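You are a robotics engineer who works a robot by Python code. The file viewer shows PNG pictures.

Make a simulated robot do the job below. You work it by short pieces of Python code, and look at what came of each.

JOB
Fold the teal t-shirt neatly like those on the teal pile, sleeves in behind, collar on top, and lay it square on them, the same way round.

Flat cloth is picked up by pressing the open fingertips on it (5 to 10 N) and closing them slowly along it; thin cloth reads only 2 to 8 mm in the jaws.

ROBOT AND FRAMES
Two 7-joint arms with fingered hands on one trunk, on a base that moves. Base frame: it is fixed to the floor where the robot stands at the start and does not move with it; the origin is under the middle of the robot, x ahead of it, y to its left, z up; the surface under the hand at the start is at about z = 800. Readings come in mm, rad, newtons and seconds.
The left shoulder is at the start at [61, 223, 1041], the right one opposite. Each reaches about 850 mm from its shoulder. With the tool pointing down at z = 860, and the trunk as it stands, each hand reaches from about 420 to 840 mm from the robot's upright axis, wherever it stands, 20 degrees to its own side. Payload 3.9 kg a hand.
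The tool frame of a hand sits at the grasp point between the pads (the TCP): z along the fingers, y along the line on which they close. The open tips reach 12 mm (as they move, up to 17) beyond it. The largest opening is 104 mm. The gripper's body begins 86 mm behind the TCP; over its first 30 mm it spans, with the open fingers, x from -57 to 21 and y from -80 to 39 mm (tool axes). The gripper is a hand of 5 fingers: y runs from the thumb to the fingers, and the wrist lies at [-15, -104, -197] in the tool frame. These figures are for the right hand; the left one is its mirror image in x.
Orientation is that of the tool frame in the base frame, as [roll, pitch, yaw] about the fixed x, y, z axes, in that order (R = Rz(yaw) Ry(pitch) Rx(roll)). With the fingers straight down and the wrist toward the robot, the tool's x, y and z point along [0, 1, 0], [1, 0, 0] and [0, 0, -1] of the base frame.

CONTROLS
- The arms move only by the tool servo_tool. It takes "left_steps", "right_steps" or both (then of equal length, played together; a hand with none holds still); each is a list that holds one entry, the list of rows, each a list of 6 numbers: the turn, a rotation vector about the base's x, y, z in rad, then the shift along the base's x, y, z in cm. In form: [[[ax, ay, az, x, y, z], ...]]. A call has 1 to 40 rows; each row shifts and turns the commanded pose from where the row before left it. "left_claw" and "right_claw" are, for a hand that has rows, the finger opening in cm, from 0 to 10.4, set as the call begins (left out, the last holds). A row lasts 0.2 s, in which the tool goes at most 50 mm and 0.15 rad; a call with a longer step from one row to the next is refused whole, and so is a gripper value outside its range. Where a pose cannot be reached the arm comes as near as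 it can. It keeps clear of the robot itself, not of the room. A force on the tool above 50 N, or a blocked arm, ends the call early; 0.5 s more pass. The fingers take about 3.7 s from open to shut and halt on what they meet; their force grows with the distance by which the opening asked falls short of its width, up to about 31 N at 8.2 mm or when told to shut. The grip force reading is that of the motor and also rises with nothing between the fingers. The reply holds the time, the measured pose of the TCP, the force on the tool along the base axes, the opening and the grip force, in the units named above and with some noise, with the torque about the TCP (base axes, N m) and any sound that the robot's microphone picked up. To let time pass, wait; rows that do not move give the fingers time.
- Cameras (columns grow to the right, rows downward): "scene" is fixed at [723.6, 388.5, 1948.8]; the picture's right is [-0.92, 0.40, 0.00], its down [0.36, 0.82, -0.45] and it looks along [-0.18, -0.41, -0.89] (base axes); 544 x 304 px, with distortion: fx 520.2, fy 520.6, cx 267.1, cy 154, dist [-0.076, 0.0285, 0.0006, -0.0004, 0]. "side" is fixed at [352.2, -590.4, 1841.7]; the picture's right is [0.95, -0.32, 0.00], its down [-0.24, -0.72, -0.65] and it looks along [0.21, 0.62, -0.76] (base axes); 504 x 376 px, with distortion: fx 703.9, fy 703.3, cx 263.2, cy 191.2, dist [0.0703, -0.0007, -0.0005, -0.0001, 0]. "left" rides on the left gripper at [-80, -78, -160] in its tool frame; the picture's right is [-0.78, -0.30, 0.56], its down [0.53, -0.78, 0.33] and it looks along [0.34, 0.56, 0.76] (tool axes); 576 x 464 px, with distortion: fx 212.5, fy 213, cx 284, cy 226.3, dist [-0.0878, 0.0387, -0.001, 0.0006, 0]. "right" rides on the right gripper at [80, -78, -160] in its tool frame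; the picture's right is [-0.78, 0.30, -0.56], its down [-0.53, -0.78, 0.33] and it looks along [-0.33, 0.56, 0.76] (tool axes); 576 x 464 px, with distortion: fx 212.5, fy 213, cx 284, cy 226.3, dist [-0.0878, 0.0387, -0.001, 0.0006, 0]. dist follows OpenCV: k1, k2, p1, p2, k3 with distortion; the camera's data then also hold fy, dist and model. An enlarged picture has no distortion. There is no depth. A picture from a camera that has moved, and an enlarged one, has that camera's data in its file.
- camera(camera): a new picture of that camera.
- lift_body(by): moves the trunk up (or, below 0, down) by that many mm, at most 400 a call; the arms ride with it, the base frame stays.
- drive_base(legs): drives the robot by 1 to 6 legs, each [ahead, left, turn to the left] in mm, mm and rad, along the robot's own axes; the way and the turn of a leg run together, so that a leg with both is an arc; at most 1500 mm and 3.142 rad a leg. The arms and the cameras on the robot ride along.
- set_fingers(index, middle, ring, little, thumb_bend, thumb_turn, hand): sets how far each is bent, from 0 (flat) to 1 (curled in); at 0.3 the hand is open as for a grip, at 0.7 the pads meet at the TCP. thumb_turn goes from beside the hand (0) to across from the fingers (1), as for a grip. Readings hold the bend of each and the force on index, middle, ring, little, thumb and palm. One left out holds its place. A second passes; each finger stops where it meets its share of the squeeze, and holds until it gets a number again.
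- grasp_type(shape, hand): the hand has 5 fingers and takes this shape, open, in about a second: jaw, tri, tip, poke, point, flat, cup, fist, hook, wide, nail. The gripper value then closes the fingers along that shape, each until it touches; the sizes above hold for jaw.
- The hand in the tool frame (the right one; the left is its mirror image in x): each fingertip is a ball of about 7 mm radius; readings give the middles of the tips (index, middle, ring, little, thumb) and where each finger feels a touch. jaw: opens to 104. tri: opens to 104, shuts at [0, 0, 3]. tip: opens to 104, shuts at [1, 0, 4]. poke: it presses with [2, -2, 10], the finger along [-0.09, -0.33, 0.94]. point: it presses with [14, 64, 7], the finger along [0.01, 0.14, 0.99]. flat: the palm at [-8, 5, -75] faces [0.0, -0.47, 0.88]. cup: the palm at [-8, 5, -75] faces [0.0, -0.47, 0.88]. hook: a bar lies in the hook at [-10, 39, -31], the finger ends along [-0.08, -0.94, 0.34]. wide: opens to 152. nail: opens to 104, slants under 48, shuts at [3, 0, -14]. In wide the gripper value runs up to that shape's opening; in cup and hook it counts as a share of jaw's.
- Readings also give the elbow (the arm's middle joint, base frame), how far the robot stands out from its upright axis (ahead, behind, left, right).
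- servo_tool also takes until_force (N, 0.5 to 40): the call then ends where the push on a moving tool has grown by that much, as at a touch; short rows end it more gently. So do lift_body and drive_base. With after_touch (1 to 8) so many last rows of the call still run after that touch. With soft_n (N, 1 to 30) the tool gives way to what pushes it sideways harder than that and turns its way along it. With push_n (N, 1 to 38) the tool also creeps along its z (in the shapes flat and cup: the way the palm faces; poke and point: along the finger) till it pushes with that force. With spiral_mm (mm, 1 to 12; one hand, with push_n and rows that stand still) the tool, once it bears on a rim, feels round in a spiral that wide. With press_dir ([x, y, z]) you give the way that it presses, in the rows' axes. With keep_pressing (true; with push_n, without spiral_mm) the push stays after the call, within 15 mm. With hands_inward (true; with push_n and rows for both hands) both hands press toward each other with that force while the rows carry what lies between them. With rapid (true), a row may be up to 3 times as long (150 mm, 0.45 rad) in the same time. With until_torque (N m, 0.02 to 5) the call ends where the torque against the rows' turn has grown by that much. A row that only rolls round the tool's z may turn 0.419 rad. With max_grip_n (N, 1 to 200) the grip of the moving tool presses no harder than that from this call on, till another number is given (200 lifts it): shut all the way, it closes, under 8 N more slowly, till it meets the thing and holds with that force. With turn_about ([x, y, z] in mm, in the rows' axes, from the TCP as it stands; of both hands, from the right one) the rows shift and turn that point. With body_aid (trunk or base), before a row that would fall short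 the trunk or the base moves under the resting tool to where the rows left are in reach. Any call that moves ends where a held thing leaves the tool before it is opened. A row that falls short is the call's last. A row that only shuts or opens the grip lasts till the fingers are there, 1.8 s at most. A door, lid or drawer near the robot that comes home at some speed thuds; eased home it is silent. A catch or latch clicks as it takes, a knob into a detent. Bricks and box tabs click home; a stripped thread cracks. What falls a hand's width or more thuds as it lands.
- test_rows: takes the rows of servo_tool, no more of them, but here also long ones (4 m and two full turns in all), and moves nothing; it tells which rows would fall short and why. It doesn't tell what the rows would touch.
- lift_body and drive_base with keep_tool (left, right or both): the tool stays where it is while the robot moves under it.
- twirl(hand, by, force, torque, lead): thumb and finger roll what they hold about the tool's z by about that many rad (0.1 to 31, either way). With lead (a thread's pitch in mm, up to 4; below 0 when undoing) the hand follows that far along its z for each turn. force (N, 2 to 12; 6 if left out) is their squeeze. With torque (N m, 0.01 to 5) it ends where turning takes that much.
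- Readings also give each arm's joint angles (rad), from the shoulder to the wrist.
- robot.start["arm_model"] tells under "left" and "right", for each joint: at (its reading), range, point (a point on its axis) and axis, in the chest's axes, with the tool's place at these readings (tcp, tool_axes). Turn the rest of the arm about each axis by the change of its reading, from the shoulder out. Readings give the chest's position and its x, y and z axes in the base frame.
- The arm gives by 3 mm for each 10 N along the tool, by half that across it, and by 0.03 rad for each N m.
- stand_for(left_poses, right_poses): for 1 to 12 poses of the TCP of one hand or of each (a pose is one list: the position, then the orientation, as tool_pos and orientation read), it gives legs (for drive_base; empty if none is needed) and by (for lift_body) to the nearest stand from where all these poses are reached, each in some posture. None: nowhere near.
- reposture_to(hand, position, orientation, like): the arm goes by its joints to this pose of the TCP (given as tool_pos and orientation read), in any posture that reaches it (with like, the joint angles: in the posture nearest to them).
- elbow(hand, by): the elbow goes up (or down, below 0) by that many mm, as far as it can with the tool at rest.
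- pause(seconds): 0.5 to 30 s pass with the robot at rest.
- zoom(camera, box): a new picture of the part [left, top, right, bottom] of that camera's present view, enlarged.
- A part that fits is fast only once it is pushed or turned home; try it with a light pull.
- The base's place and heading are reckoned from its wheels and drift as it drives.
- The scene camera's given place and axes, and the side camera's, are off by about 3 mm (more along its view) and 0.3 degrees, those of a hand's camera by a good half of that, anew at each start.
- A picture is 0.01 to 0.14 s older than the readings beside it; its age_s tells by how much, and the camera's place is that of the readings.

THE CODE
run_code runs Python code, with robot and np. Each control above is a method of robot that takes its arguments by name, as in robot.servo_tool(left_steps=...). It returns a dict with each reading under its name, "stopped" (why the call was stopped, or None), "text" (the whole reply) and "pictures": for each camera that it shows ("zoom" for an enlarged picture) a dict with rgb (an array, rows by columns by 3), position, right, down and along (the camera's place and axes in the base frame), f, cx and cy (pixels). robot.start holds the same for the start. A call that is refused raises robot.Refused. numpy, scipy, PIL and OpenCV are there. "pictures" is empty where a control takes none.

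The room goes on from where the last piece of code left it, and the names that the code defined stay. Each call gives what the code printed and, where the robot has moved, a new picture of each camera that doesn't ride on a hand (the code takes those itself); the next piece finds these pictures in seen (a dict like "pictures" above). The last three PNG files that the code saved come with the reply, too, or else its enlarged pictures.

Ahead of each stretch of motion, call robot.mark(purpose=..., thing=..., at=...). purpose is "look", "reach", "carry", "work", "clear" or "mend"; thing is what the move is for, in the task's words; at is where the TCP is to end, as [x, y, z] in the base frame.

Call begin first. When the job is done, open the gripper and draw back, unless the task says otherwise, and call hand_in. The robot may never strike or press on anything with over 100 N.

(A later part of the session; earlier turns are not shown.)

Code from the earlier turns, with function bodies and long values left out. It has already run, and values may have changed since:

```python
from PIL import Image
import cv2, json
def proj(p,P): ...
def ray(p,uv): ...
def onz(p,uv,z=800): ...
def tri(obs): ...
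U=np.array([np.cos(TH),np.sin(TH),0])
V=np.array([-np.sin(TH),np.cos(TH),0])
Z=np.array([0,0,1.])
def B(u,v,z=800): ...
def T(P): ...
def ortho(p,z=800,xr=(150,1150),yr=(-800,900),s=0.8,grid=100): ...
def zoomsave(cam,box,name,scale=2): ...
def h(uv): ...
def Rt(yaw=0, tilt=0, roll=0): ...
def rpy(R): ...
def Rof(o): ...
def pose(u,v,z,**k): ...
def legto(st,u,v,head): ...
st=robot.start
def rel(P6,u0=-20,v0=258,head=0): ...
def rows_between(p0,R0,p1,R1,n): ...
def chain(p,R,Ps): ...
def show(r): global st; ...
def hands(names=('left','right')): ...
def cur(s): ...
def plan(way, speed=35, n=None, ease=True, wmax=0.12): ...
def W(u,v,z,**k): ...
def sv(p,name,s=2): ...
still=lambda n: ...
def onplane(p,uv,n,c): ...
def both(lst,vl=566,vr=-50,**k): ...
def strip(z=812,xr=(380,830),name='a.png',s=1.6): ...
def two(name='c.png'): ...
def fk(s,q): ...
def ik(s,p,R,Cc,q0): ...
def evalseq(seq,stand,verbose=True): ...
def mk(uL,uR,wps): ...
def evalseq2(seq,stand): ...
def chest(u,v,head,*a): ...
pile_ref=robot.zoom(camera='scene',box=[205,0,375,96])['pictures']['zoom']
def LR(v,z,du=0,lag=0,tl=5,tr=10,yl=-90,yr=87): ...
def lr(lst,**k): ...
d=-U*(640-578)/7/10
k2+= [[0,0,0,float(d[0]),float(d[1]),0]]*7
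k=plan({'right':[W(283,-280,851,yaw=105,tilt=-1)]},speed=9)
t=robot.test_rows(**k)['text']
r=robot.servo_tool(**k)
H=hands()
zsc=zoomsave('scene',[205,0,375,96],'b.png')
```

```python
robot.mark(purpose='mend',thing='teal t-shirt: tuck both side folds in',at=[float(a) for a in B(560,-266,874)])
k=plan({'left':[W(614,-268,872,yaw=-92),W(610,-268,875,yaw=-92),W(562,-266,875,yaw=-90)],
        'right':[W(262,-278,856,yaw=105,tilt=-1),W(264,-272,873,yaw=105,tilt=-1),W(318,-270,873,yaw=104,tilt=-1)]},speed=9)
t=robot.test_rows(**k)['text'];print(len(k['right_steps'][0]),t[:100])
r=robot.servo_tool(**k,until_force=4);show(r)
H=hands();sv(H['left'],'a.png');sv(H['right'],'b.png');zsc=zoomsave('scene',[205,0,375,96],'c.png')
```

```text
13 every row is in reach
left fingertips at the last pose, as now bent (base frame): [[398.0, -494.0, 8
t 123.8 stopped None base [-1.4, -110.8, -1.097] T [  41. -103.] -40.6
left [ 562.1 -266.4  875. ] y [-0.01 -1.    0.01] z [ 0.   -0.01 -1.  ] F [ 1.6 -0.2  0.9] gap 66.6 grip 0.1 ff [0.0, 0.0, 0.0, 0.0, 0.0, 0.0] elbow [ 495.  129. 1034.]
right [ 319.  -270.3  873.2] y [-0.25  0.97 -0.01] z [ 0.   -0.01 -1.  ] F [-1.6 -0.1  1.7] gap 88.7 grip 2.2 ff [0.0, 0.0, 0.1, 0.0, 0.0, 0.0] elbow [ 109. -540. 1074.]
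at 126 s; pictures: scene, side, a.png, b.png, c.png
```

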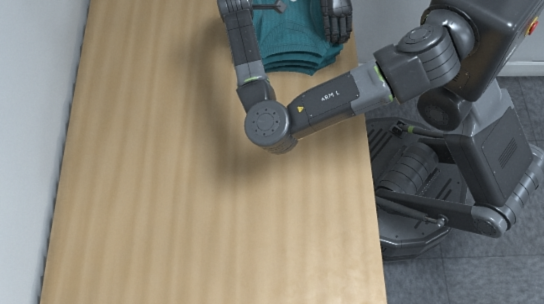

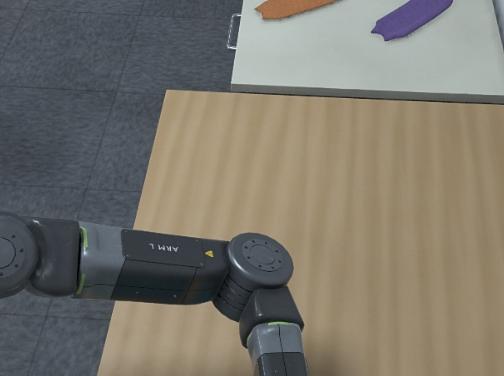

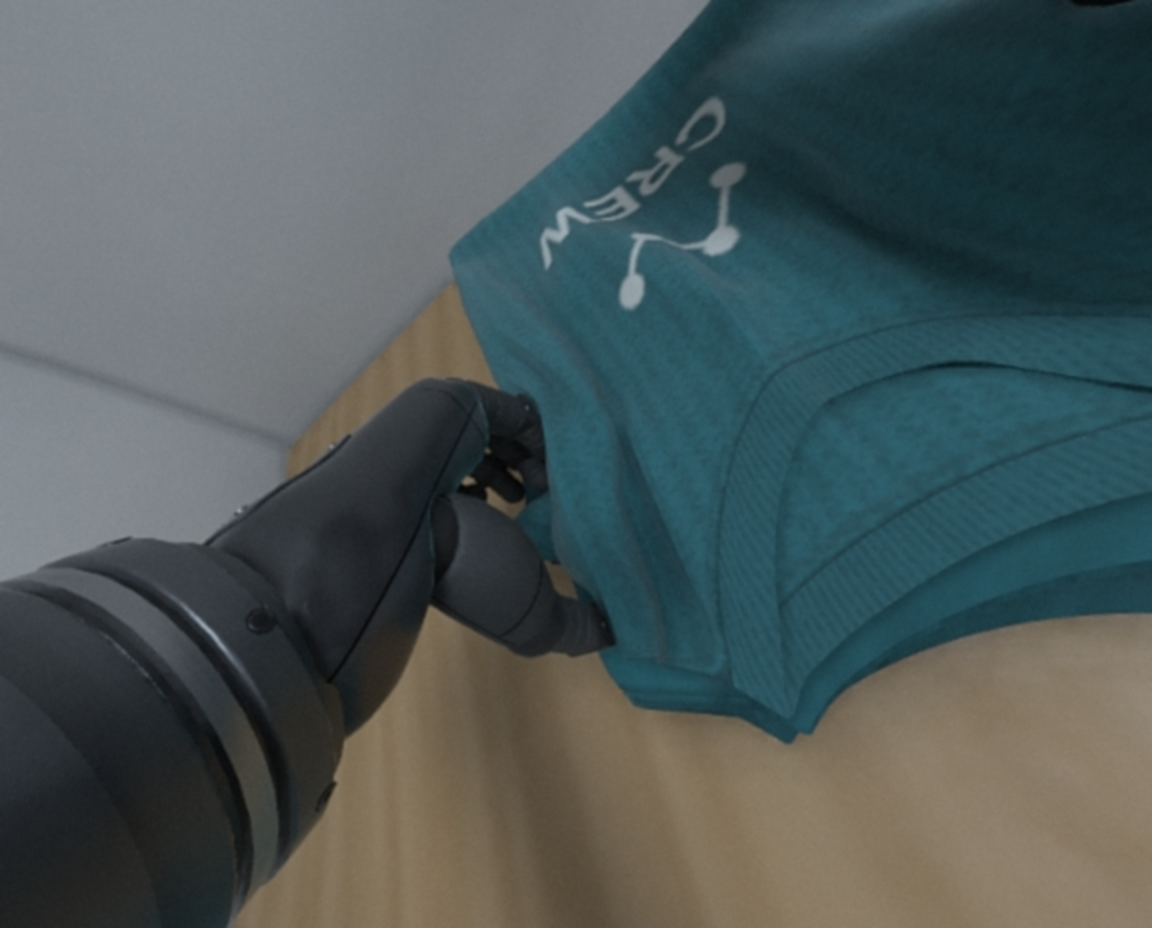

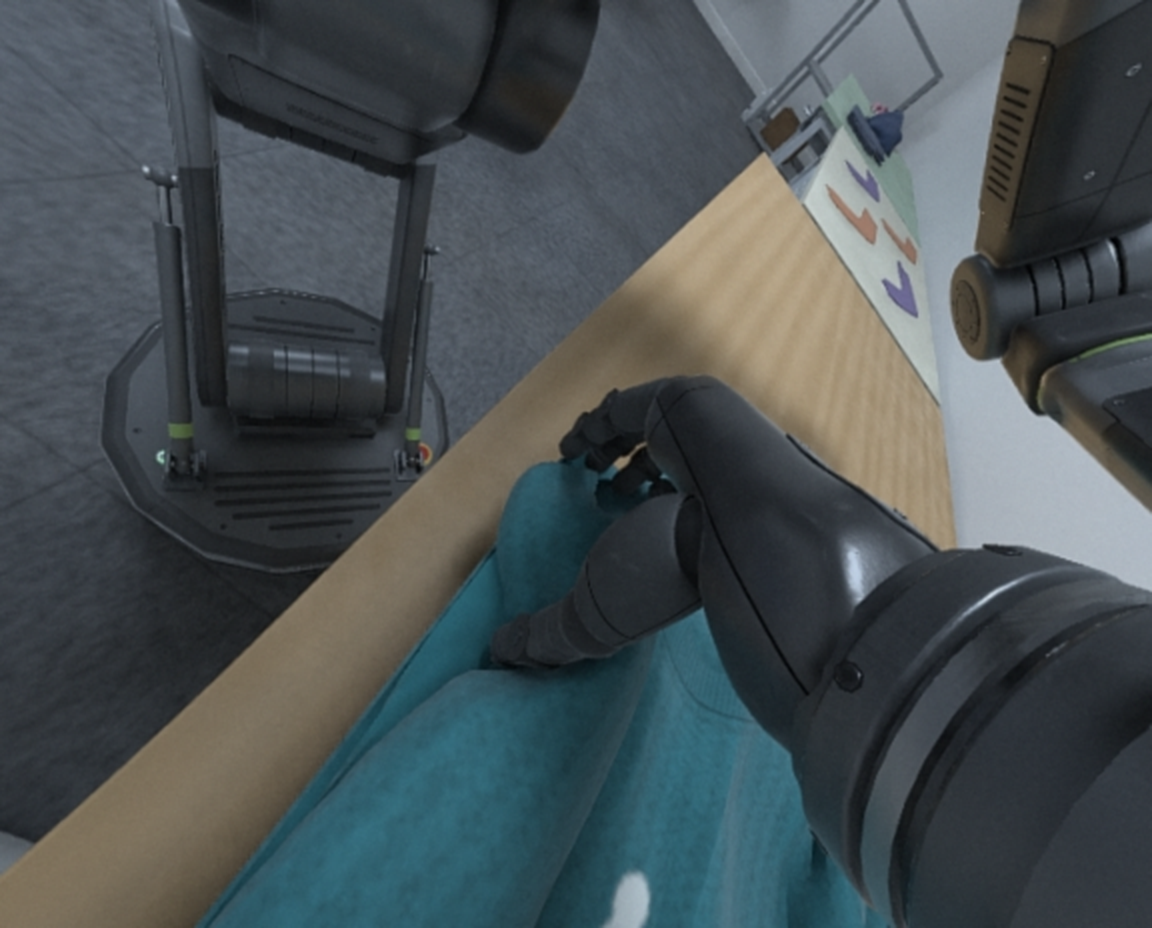

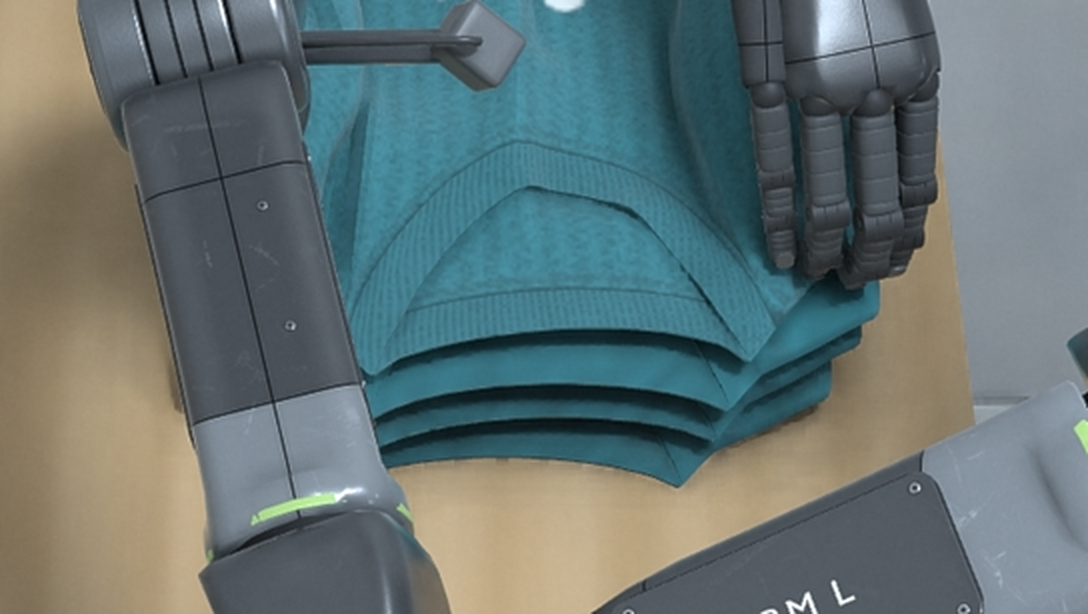

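```python
robot.mark(purpose='clear',thing='teal t-shirt, side folds',at=[float(a) for a in B(650,-190,985)])
k=plan({'left':[W(590,-266,877,yaw=-90),W(640,-262,890,yaw=-90),W(650,-190,985,yaw=-90)],
        'right':[W(285,-271,876,yaw=104,tilt=-1),W(232,-280,890,yaw=100,tilt=-1),W(225,-330,985,yaw=80)]},speed=16)
t=robot.test_rows(**k)['text'];print(len(k['right_steps'][0]),t[:100])
r=robot.servo_tool(**k);show(r)
H=hands();sv(H['left'],'a.png');sv(H['right'],'b.png');zsc=zoomsave('scene',[205,0,375,96],'c.png')
```

```text
16 every row is in reach
left fingertips at the last pose, as now bent (base frame): [[509.0, -456.0, 9
t 131.1 stopped None base [-1.4, -110.8, -1.097] T [  41. -103.] -40.6
left [ 649.7 -189.5  984.5] y [ 0. -1. -0.] z [-0.  0. -1.] F [0.2 0.1 0. ] gap 64.9 grip 0.1 ff [0.0, 0.0, 0.0, 0.1, 0.1, 0.1] elbow [ 505.  154. 1085.]
right [ 225.  -330.3  984.7] y [ 0.17  0.98 -0.  ] z [ 0. -0. -1.] F [-0.   0.1 -0.1] gap 91.3 grip 0.1 ff [0.0, 0.1, 0.0, 0.0, 0.0, 0.1] elbow [ -23. -611. 1134.]
at 131 s; pictures: scene, side, a.png, b.png, c.png
```

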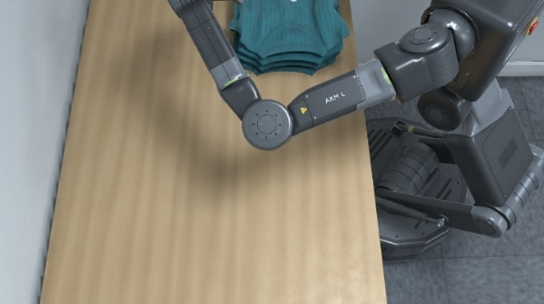

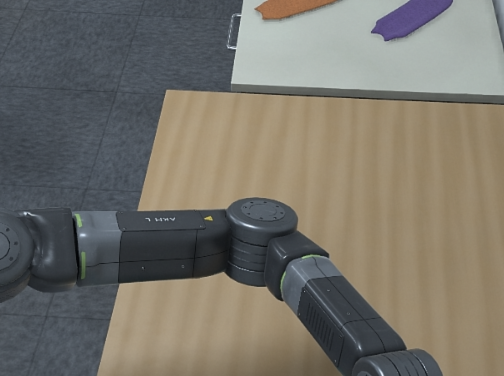

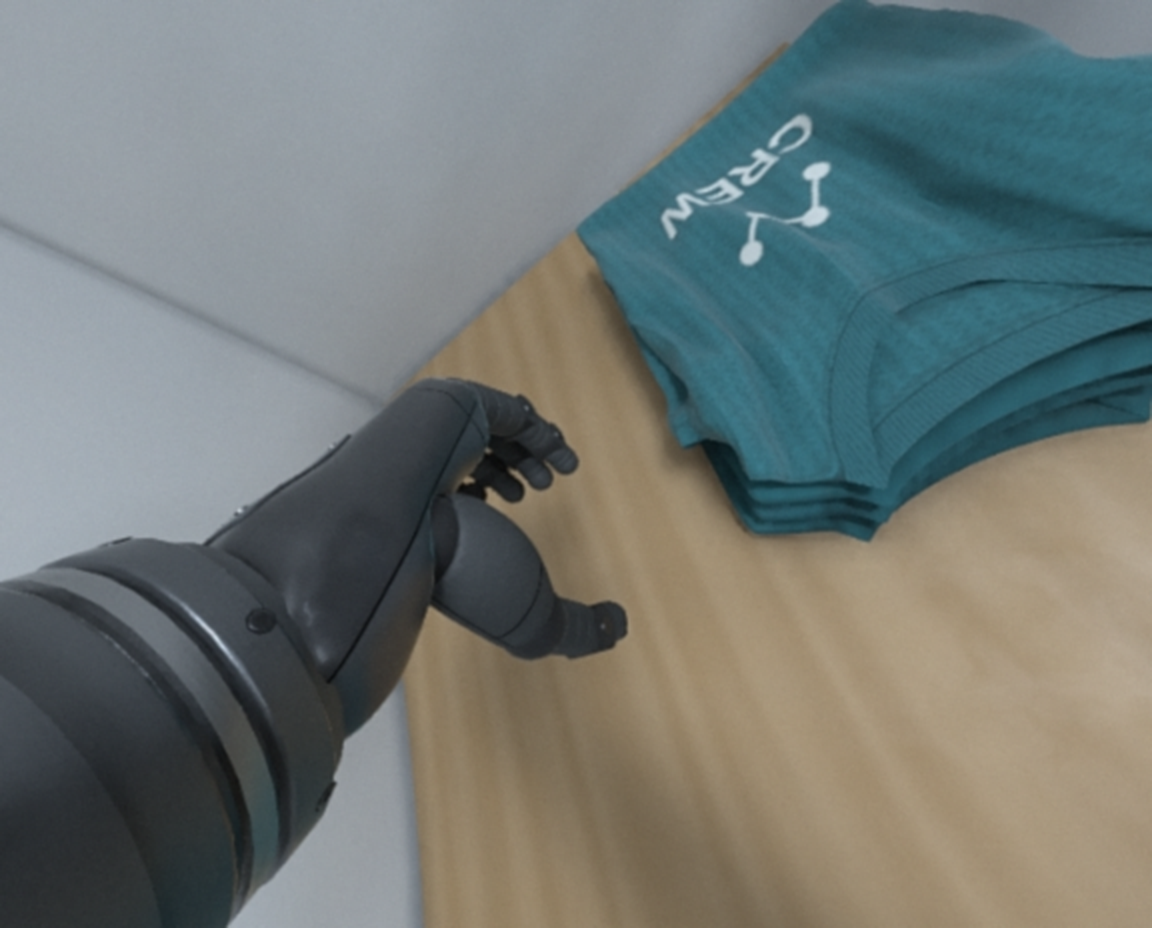

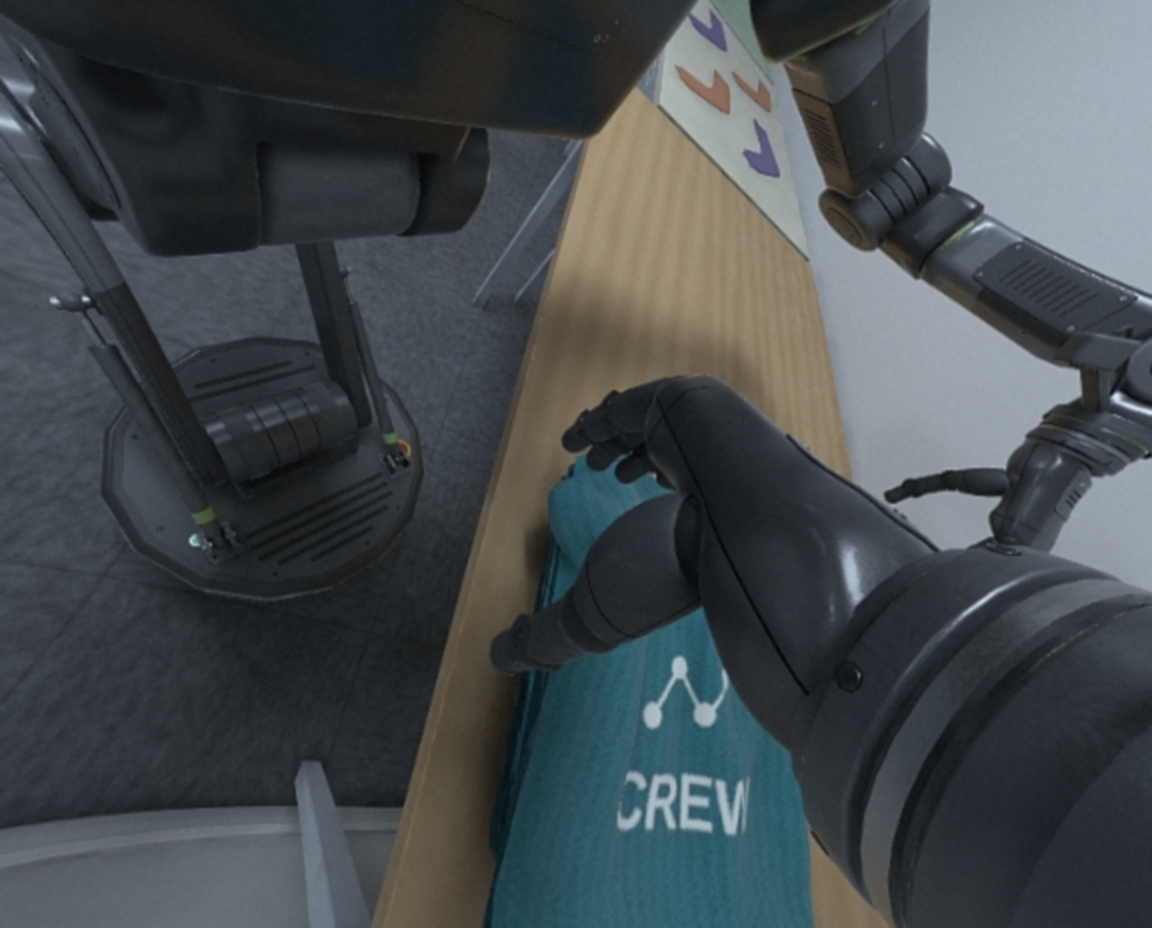

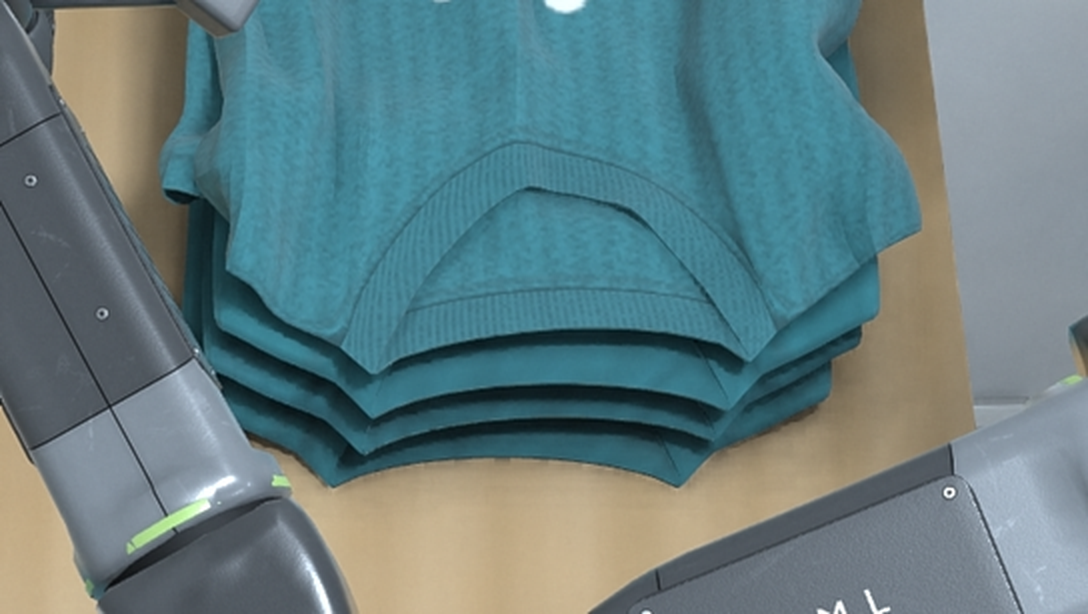

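```python
HL,HR=H['left'],H['right']
zl7=zoomsave('left',[280,90,480,280],'a.png')
zr7=zoomsave('right',[220,210,420,464],'b.png')
a=ortho(HL,z=878,xr=(230,680),yr=(-600,-100),s=1.5,grid=50);b=ortho(zsc,z=878,xr=(230,680),yr=(-400,-100),s=1.5,grid=50);c=ortho(HR,z=878,xr=(230,680),yr=(-600,-150),s=1.5,grid=50)
im=Image.new('RGB',(a.width+b.width+c.width,a.height));im.paste(a,(0,0));im.paste(b,(a.width,0));im.paste(c,(a.width+b.width,0));im.save('c.png')
for name,obs in {
 'dot1':[(HL,h((751,252))),(HR,h((733,663)))],
 'dot2':[(HL,h((816,215))),(HR,h((679,666)))],
 'dot4':[(HL,h((817,171))),(HR,h((653,715)))],
 }.items():
    X,e=tri(obs);print(name,T(X).round(),e)
```

```text
dot1 [ 485. -353.  886.] [array([2.7, 1.2]), array([1.8, 2.1])]
dot2 [ 432. -363.  869.] [array([1.5, 0.5]), array([0.8, 1.2])]
dot4 [ 406. -402.  868.] [array([0.8, 0.3]), array([0.5, 0.8])]
at 131 s; pictures: a.png, b.png, c.png
```

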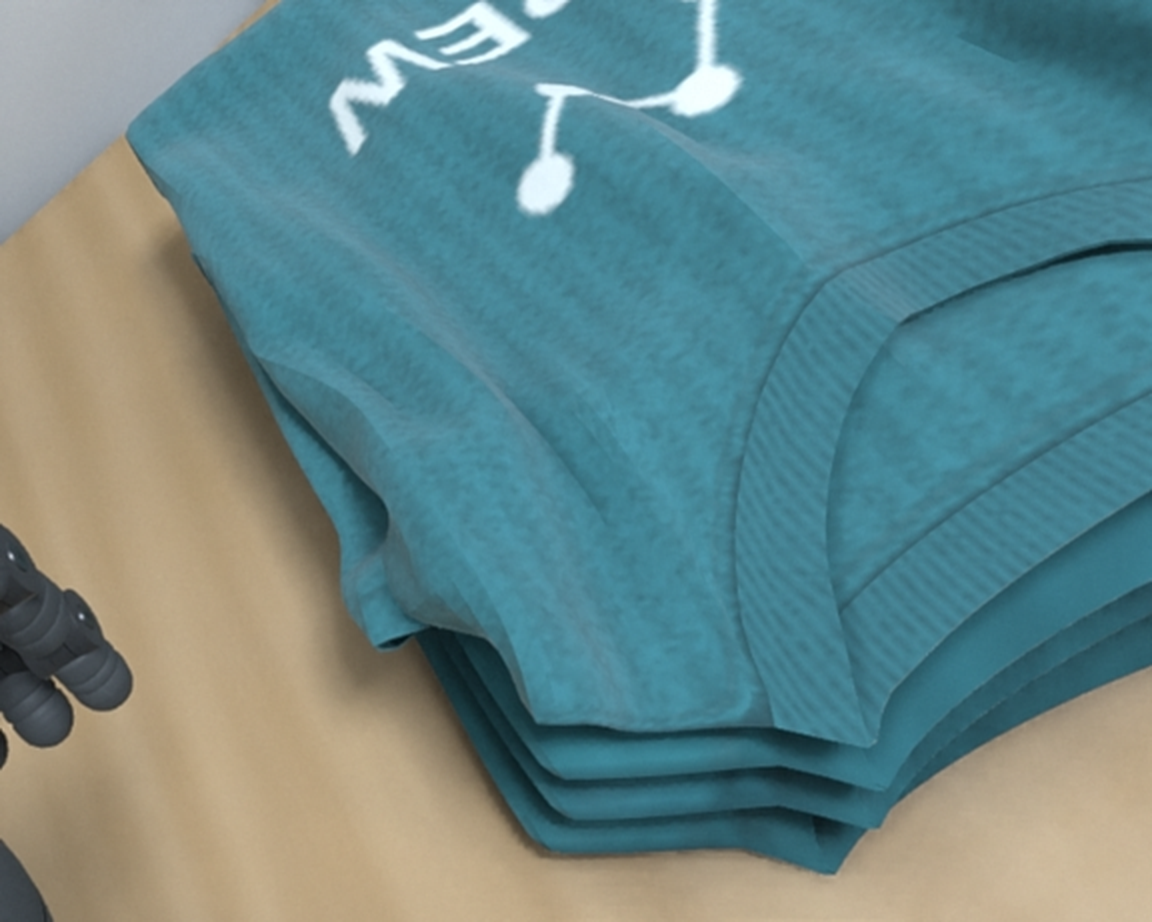

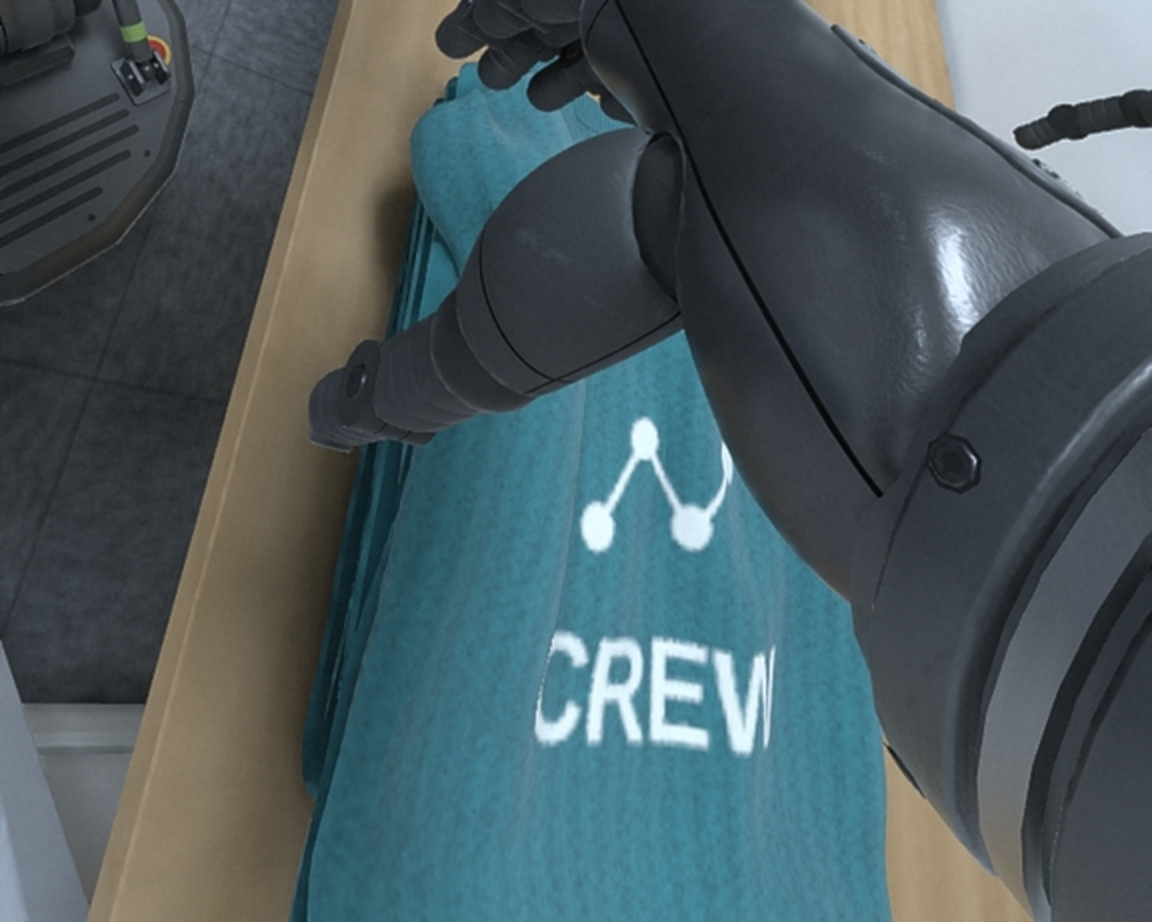

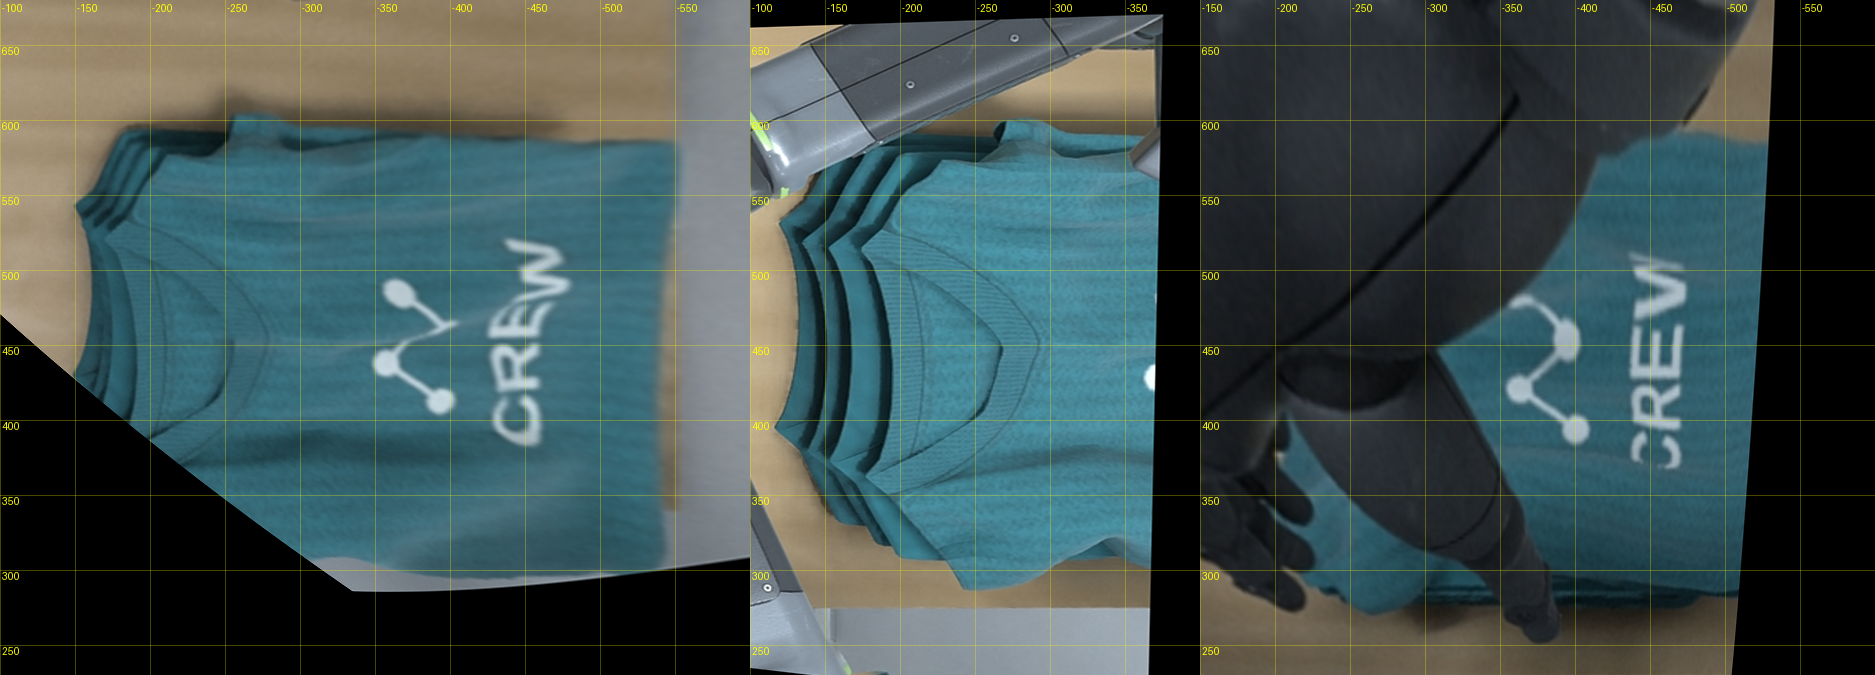

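```python
from scipy.ndimage import gaussian_filter, uniform_filter
import matplotlib; matplotlib.use('Agg')
```

```text
Traceback (most recent call last):
  File "code61", line 3, in <module>
    import matplotlib; matplotlib.use('Agg')
    ^^^^^^^^^^^^^^^^^
ModuleNotFoundError: No module named 'matplotlib'
at 131 s; pictures: none, as the robot has not moved
```

```python
from scipy.ndimage import gaussian_filter, uniform_filter
def tiles(cam,boxes): return [robot.zoom(camera=cam,box=b)['pictures']['zoom'] for b in boxes]
def sample(ps,P):
    out=np.full(P.shape[:2],np.nan,np.float32)
    for p in ps:
        uv=np.nan_to_num(proj(p,P),nan=-99).astype(np.float32);hh,ww=p['rgb'].shape[:2]
        g=p.setdefault('g',gaussian_filter(np.log(p['rgb'].astype(np.float32).mean(2)+5),0.8))
        ok=(uv[...,0]>1)&(uv[...,0]<ww-2)&(uv[...,1]>1)&(uv[...,1]<hh-2)&np.isnan(out)
        out[ok]=cv2.remap(g,uv[...,0],uv[...,1],cv2.INTER_LINEAR)[ok]
    return out
def sweep(A,Bp,ur=(270,620),vr=(-560,-150),zs=np.arange(840,925,1.5),off=(0,0),win=21):
    uu,vv=np.meshgrid(np.arange(ur[1],ur[0],-1.),np.arange(vr[1],vr[0],-1.),indexing='ij');S=[]
    for z in zs:
        P=uu[...,None]*U+vv[...,None]*V+z*Z
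        a=sample(A,P);b=sample(Bp,P+off[0]*U+off[1]*V);bad=np.isnan(a)|np.isnan(b)
        a=np.nan_to_num(a,nan=4.5);b=np.nan_to_num(b,nan=4.5)
        a=gaussian_filter(a,0.8)-gaussian_filter(a,4);b=gaussian_filter(b,0.8)-gaussian_filter(b,4)
        a=np.clip(a,-.04,.04);b=np.clip(b,-.04,.04)
        n=uniform_filter(a*b,win)/np.sqrt(uniform_filter(a*a,win)*uniform_filter(b*b,win)+1e-12);n[bad]=-1;S.append(n)
    S=np.array(S);return zs[S.argmax(0)],S.max(0)
TL=tiles('left',[[280,60,430,180],[380,0,530,120],[300,140,450,260],[426,20,576,140],[426,100,576,220]])
TR=tiles('right',[[240,330,400,464],[290,330,450,464],[250,220,400,345]])
best=None
for dv in (-6,-4,-2,0,2,4,6):
    zz,nn=sweep(TL,TR,ur=(380,520),vr=(-500,-340),zs=np.arange(850,900,2.),off=(0,dv));print(dv,nn.mean().round(3))
    if best is None or nn.mean()>best[0]: best=(nn.mean(),dv)
zz,nn=sweep(TL,TR,off=(0,best[1]))
def hm(zz,nn,name,th=0.5):
    c=cv2.applyColorMap(np.clip((zz-845)/75*255,0,255).astype(np.uint8),cv2.COLORMAP_JET)[...,::-1].copy();c[nn<th]=0
    Image.fromarray(c).resize((c.shape[1]*2,c.shape[0]*2),Image.NEAREST).save(name)
hm(zz,nn,'a.png')
for v in (-370,-410,-450,-490):
    print(v,[(u,int(zz[620-u,-150-v]) if nn[620-u,-150-v]>0.45 else None) for u in range(310,600,20)])
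```

```text
-6 0.442
-4 0.453
-2 0.459
0 0.475
2 0.534
4 0.585
6 0.541
-370 [(310, None), (330, None), (350, None), (370, 885), (390, 897), (410, 867), (430, 867), (450, None), (470, 879), (490, None), (510, None), (530, None), (550, None), (570, None), (590, None)]
-410 [(310, 862), (330, 867), (350, 910), (370, 882), (390, 865), (410, 867), (430, 858), (450, 868), (470, None), (490, None), (510, 876), (530, None), (550, None), (570, 888), (590, None)]
-450 [(310, 850), (330, None), (350, 915), (370, 901), (390, 864), (410, 864), (430, 862), (450, 861), (470, None), (490, 876), (510, 865), (530, 871), (550, 892), (570, None), (590, 879)]
-490 [(310, None), (330, 873), (350, 870), (370, None), (390, 862), (410, 861), (430, 861), (450, 861), (470, 894), (490, 874), (510, 885), (530, 870), (550, 919), (570, 840), (590, 840)]
at 131 s; pictures: a.png
```

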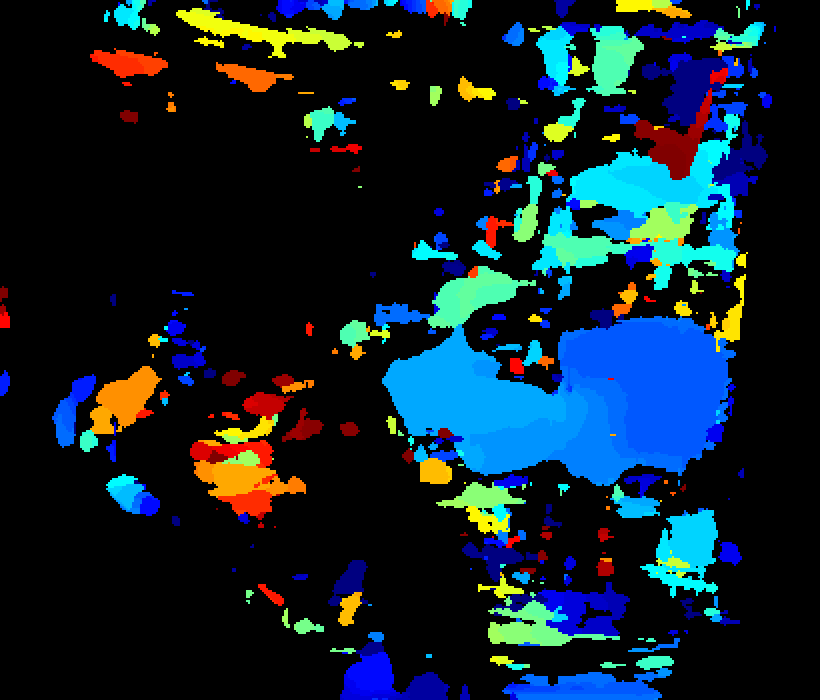

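```python
robot.mark(purpose='mend',thing='teal t-shirt: tuck the near shoulder corner in',at=[float(a) for a in B(275,-245,955)])
r=robot.grasp_type(shape='flat',hand='right');show(r);tips=np.array(r['right_fingertips']);print(tips)
for tl in (-62,-55,-45):
    R=Rt(yaw=0,tilt=tl);print(tl,np.array([T(R@t) for t in tips]).round(0).tolist(),'wrist',T(R@[-15,-104,-197]).round(),'cam',T(R@[80,-78,-160]).round())
```

```text
t 132.0 stopped None base [-1.4, -110.8, -1.097] T [  41. -103.] -40.6
left [ 649.8 -189.9  984.2] y [ 0. -1. -0.] z [-0.  0. -1.] F [ 0.3 -0.1  0. ] gap 64.9 grip 0.1 ff [0.2, 0.0, 0.0, 0.1, 0.0, 0.0] elbow [ 505.  154. 1085.]
right [ 224.9 -330.1  984.4] y [ 0.17  0.99 -0.01] z [ 0.   -0.01 -1.  ] F [-0.1  0.1 -0.2] gap 96.1 grip 0.2 ff [0.0, 0.0, 0.0, 0.0, 0.0, 0.0] elbow [ -22. -611. 1134.]
[[ 10.9  95.4 -22.9]
 [-11.1 101.1 -14.4]
 [-33.2  94.6 -20.9]
 [-52.7  72.5 -32.2]
 [ 48.   53.1 -46. ]]
-62 [[65.0, 11.0, -73.0], [60.0, -11.0, -83.0], [63.0, -33.0, -74.0], [62.0, -53.0, -49.0], [66.0, 48.0, -25.0]] wrist [125. -15. 184.] cam [105.  80. 144.]
-55 [[73.0, 11.0, -65.0], [70.0, -11.0, -75.0], [71.0, -33.0, -66.0], [68.0, -53.0, -41.0], [68.0, 48.0, -17.0]] wrist [102. -15. 198.] cam [ 86.  80. 156.]
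-45 [[84.0, 11.0, -51.0], [82.0, -11.0, -61.0], [82.0, -33.0, -52.0], [74.0, -53.0, -28.0], [70.0, 48.0, -5.0]] wrist [ 66. -15. 213.] cam [ 58.  80. 168.]
at 132 s; pictures: scene, side
```

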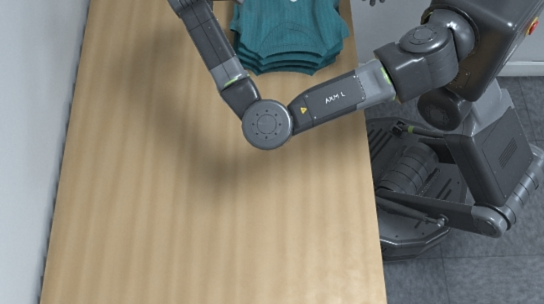

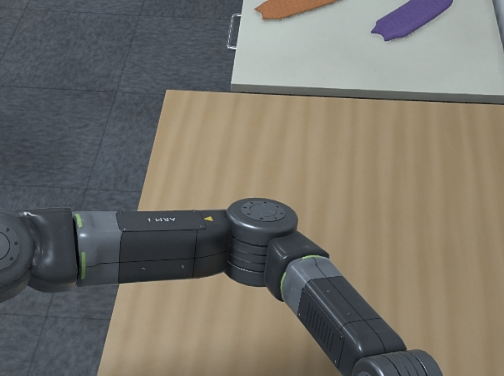

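```python
import inspect
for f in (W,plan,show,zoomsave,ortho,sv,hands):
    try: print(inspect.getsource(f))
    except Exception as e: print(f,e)
a=zoomsave('scene',[205,0,375,96],'z1.png')
print(type(a))
s=robot.camera(camera='side')
sv(s['pictures']['side'],'side.png')
s2=robot.camera(camera='scene')
sv(s2['pictures']['scene'],'scene.png')
```

```text
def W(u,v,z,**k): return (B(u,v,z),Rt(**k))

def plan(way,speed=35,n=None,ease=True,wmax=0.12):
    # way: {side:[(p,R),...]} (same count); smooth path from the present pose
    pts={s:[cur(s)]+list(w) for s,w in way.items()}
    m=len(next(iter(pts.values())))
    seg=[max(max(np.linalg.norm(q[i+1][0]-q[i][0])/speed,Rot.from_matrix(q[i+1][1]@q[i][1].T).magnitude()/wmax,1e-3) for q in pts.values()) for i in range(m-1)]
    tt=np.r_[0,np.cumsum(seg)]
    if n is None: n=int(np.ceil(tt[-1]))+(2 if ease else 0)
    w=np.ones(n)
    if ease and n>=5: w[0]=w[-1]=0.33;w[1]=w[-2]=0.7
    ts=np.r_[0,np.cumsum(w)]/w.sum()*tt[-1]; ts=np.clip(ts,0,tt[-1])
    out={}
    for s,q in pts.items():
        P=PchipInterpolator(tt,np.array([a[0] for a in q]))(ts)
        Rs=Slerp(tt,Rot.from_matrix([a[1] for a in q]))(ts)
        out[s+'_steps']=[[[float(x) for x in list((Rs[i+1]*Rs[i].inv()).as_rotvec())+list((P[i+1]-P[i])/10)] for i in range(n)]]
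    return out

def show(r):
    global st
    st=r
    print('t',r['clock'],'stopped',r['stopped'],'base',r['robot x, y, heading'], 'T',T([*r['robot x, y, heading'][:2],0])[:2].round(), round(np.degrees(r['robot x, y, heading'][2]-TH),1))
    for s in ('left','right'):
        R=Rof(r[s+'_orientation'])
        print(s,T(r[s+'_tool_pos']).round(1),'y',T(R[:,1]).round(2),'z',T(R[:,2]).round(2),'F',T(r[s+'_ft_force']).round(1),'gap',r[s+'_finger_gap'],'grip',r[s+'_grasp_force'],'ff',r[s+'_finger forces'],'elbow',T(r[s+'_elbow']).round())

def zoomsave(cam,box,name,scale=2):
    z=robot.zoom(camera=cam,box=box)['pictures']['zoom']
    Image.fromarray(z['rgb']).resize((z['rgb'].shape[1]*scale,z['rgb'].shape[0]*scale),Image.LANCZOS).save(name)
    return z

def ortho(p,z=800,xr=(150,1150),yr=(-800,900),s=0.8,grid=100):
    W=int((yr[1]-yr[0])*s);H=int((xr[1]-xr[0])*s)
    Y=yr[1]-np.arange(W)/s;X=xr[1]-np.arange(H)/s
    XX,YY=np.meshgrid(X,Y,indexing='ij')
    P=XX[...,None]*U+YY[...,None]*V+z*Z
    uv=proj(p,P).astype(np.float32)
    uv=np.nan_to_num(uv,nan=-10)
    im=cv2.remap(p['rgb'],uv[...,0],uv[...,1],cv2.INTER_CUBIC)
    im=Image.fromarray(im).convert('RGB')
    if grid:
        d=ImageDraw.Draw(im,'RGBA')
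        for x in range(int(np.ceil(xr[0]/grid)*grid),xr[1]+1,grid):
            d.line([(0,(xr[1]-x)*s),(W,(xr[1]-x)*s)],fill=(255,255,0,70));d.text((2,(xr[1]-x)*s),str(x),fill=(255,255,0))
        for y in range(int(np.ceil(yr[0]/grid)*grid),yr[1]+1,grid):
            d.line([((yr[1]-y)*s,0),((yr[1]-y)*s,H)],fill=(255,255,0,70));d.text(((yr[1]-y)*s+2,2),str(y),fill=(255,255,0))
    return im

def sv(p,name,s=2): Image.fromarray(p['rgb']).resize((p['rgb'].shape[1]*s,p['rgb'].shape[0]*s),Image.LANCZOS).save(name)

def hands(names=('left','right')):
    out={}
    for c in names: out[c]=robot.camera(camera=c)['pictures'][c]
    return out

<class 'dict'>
at 132 s; pictures: z1.png, side.png, scene.png
```

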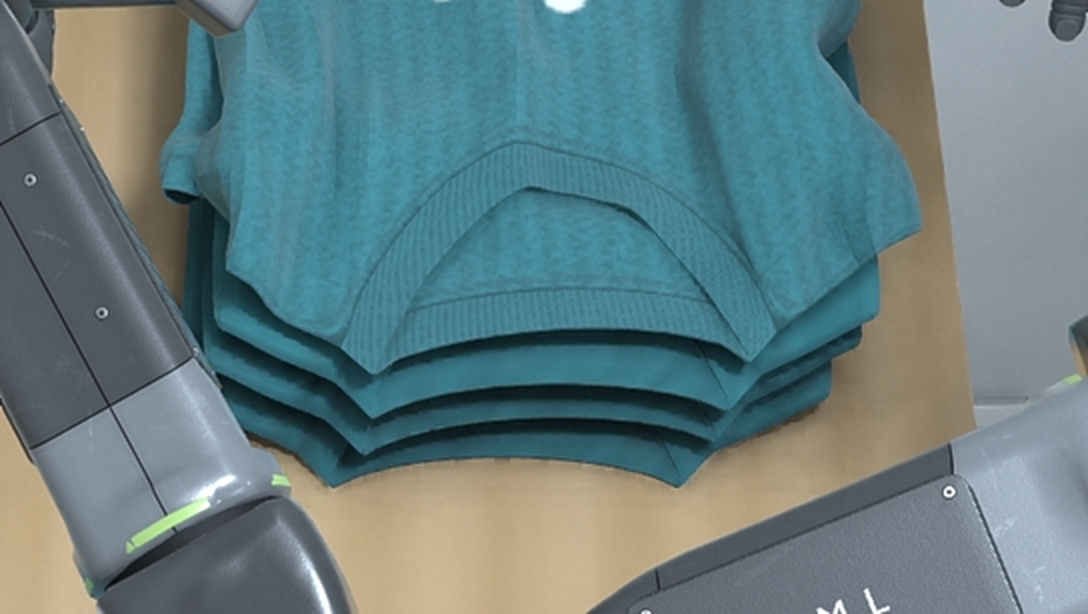

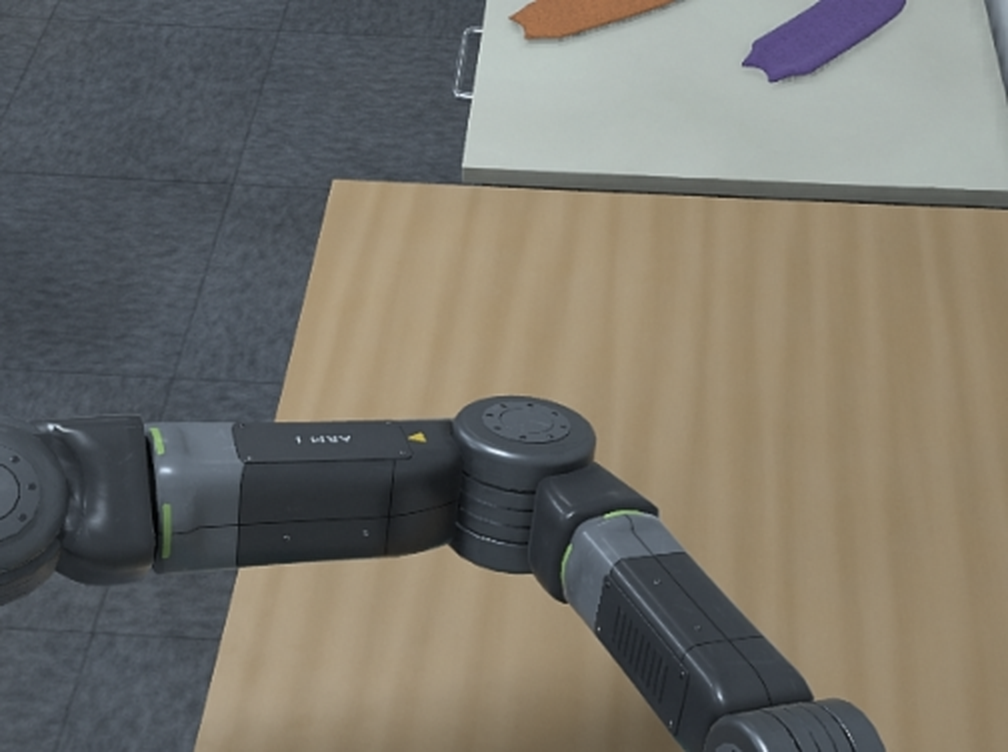

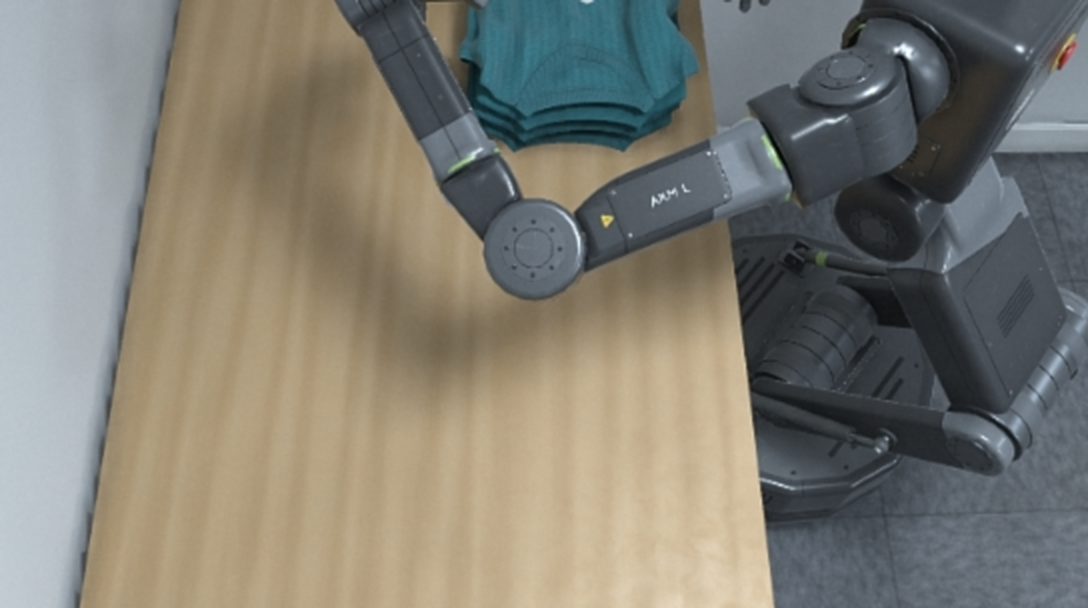

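```python
H=hands()
sv(H['left'],'l.png'); sv(H['right'],'r.png')
ims=[ortho(H[s],z=870,xr=(220,680),yr=(-620,-80),s=1.2,grid=50) for s in ('left','right')]
o=Image.new('RGB',(ims[0].width*2,ims[0].height))
o.paste(ims[0],(0,0));o.paste(ims[1],(ims[0].width,0));o.save('o.png')
show(st)
```

```text
t 132.0 stopped None base [-1.4, -110.8, -1.097] T [  41. -103.] -40.6
left [ 649.8 -189.9  984.2] y [ 0. -1. -0.] z [-0.  0. -1.] F [ 0.3 -0.1  0. ] gap 64.9 grip 0.1 ff [0.2, 0.0, 0.0, 0.1, 0.0, 0.0] elbow [ 505.  154. 1085.]
right [ 224.9 -330.1  984.4] y [ 0.17  0.99 -0.01] z [ 0.   -0.01 -1.  ] F [-0.1  0.1 -0.2] gap 96.1 grip 0.2 ff [0.0, 0.0, 0.0, 0.0, 0.0, 0.0] elbow [ -22. -611. 1134.]
at 132 s; pictures: l.png, r.png, o.png
```

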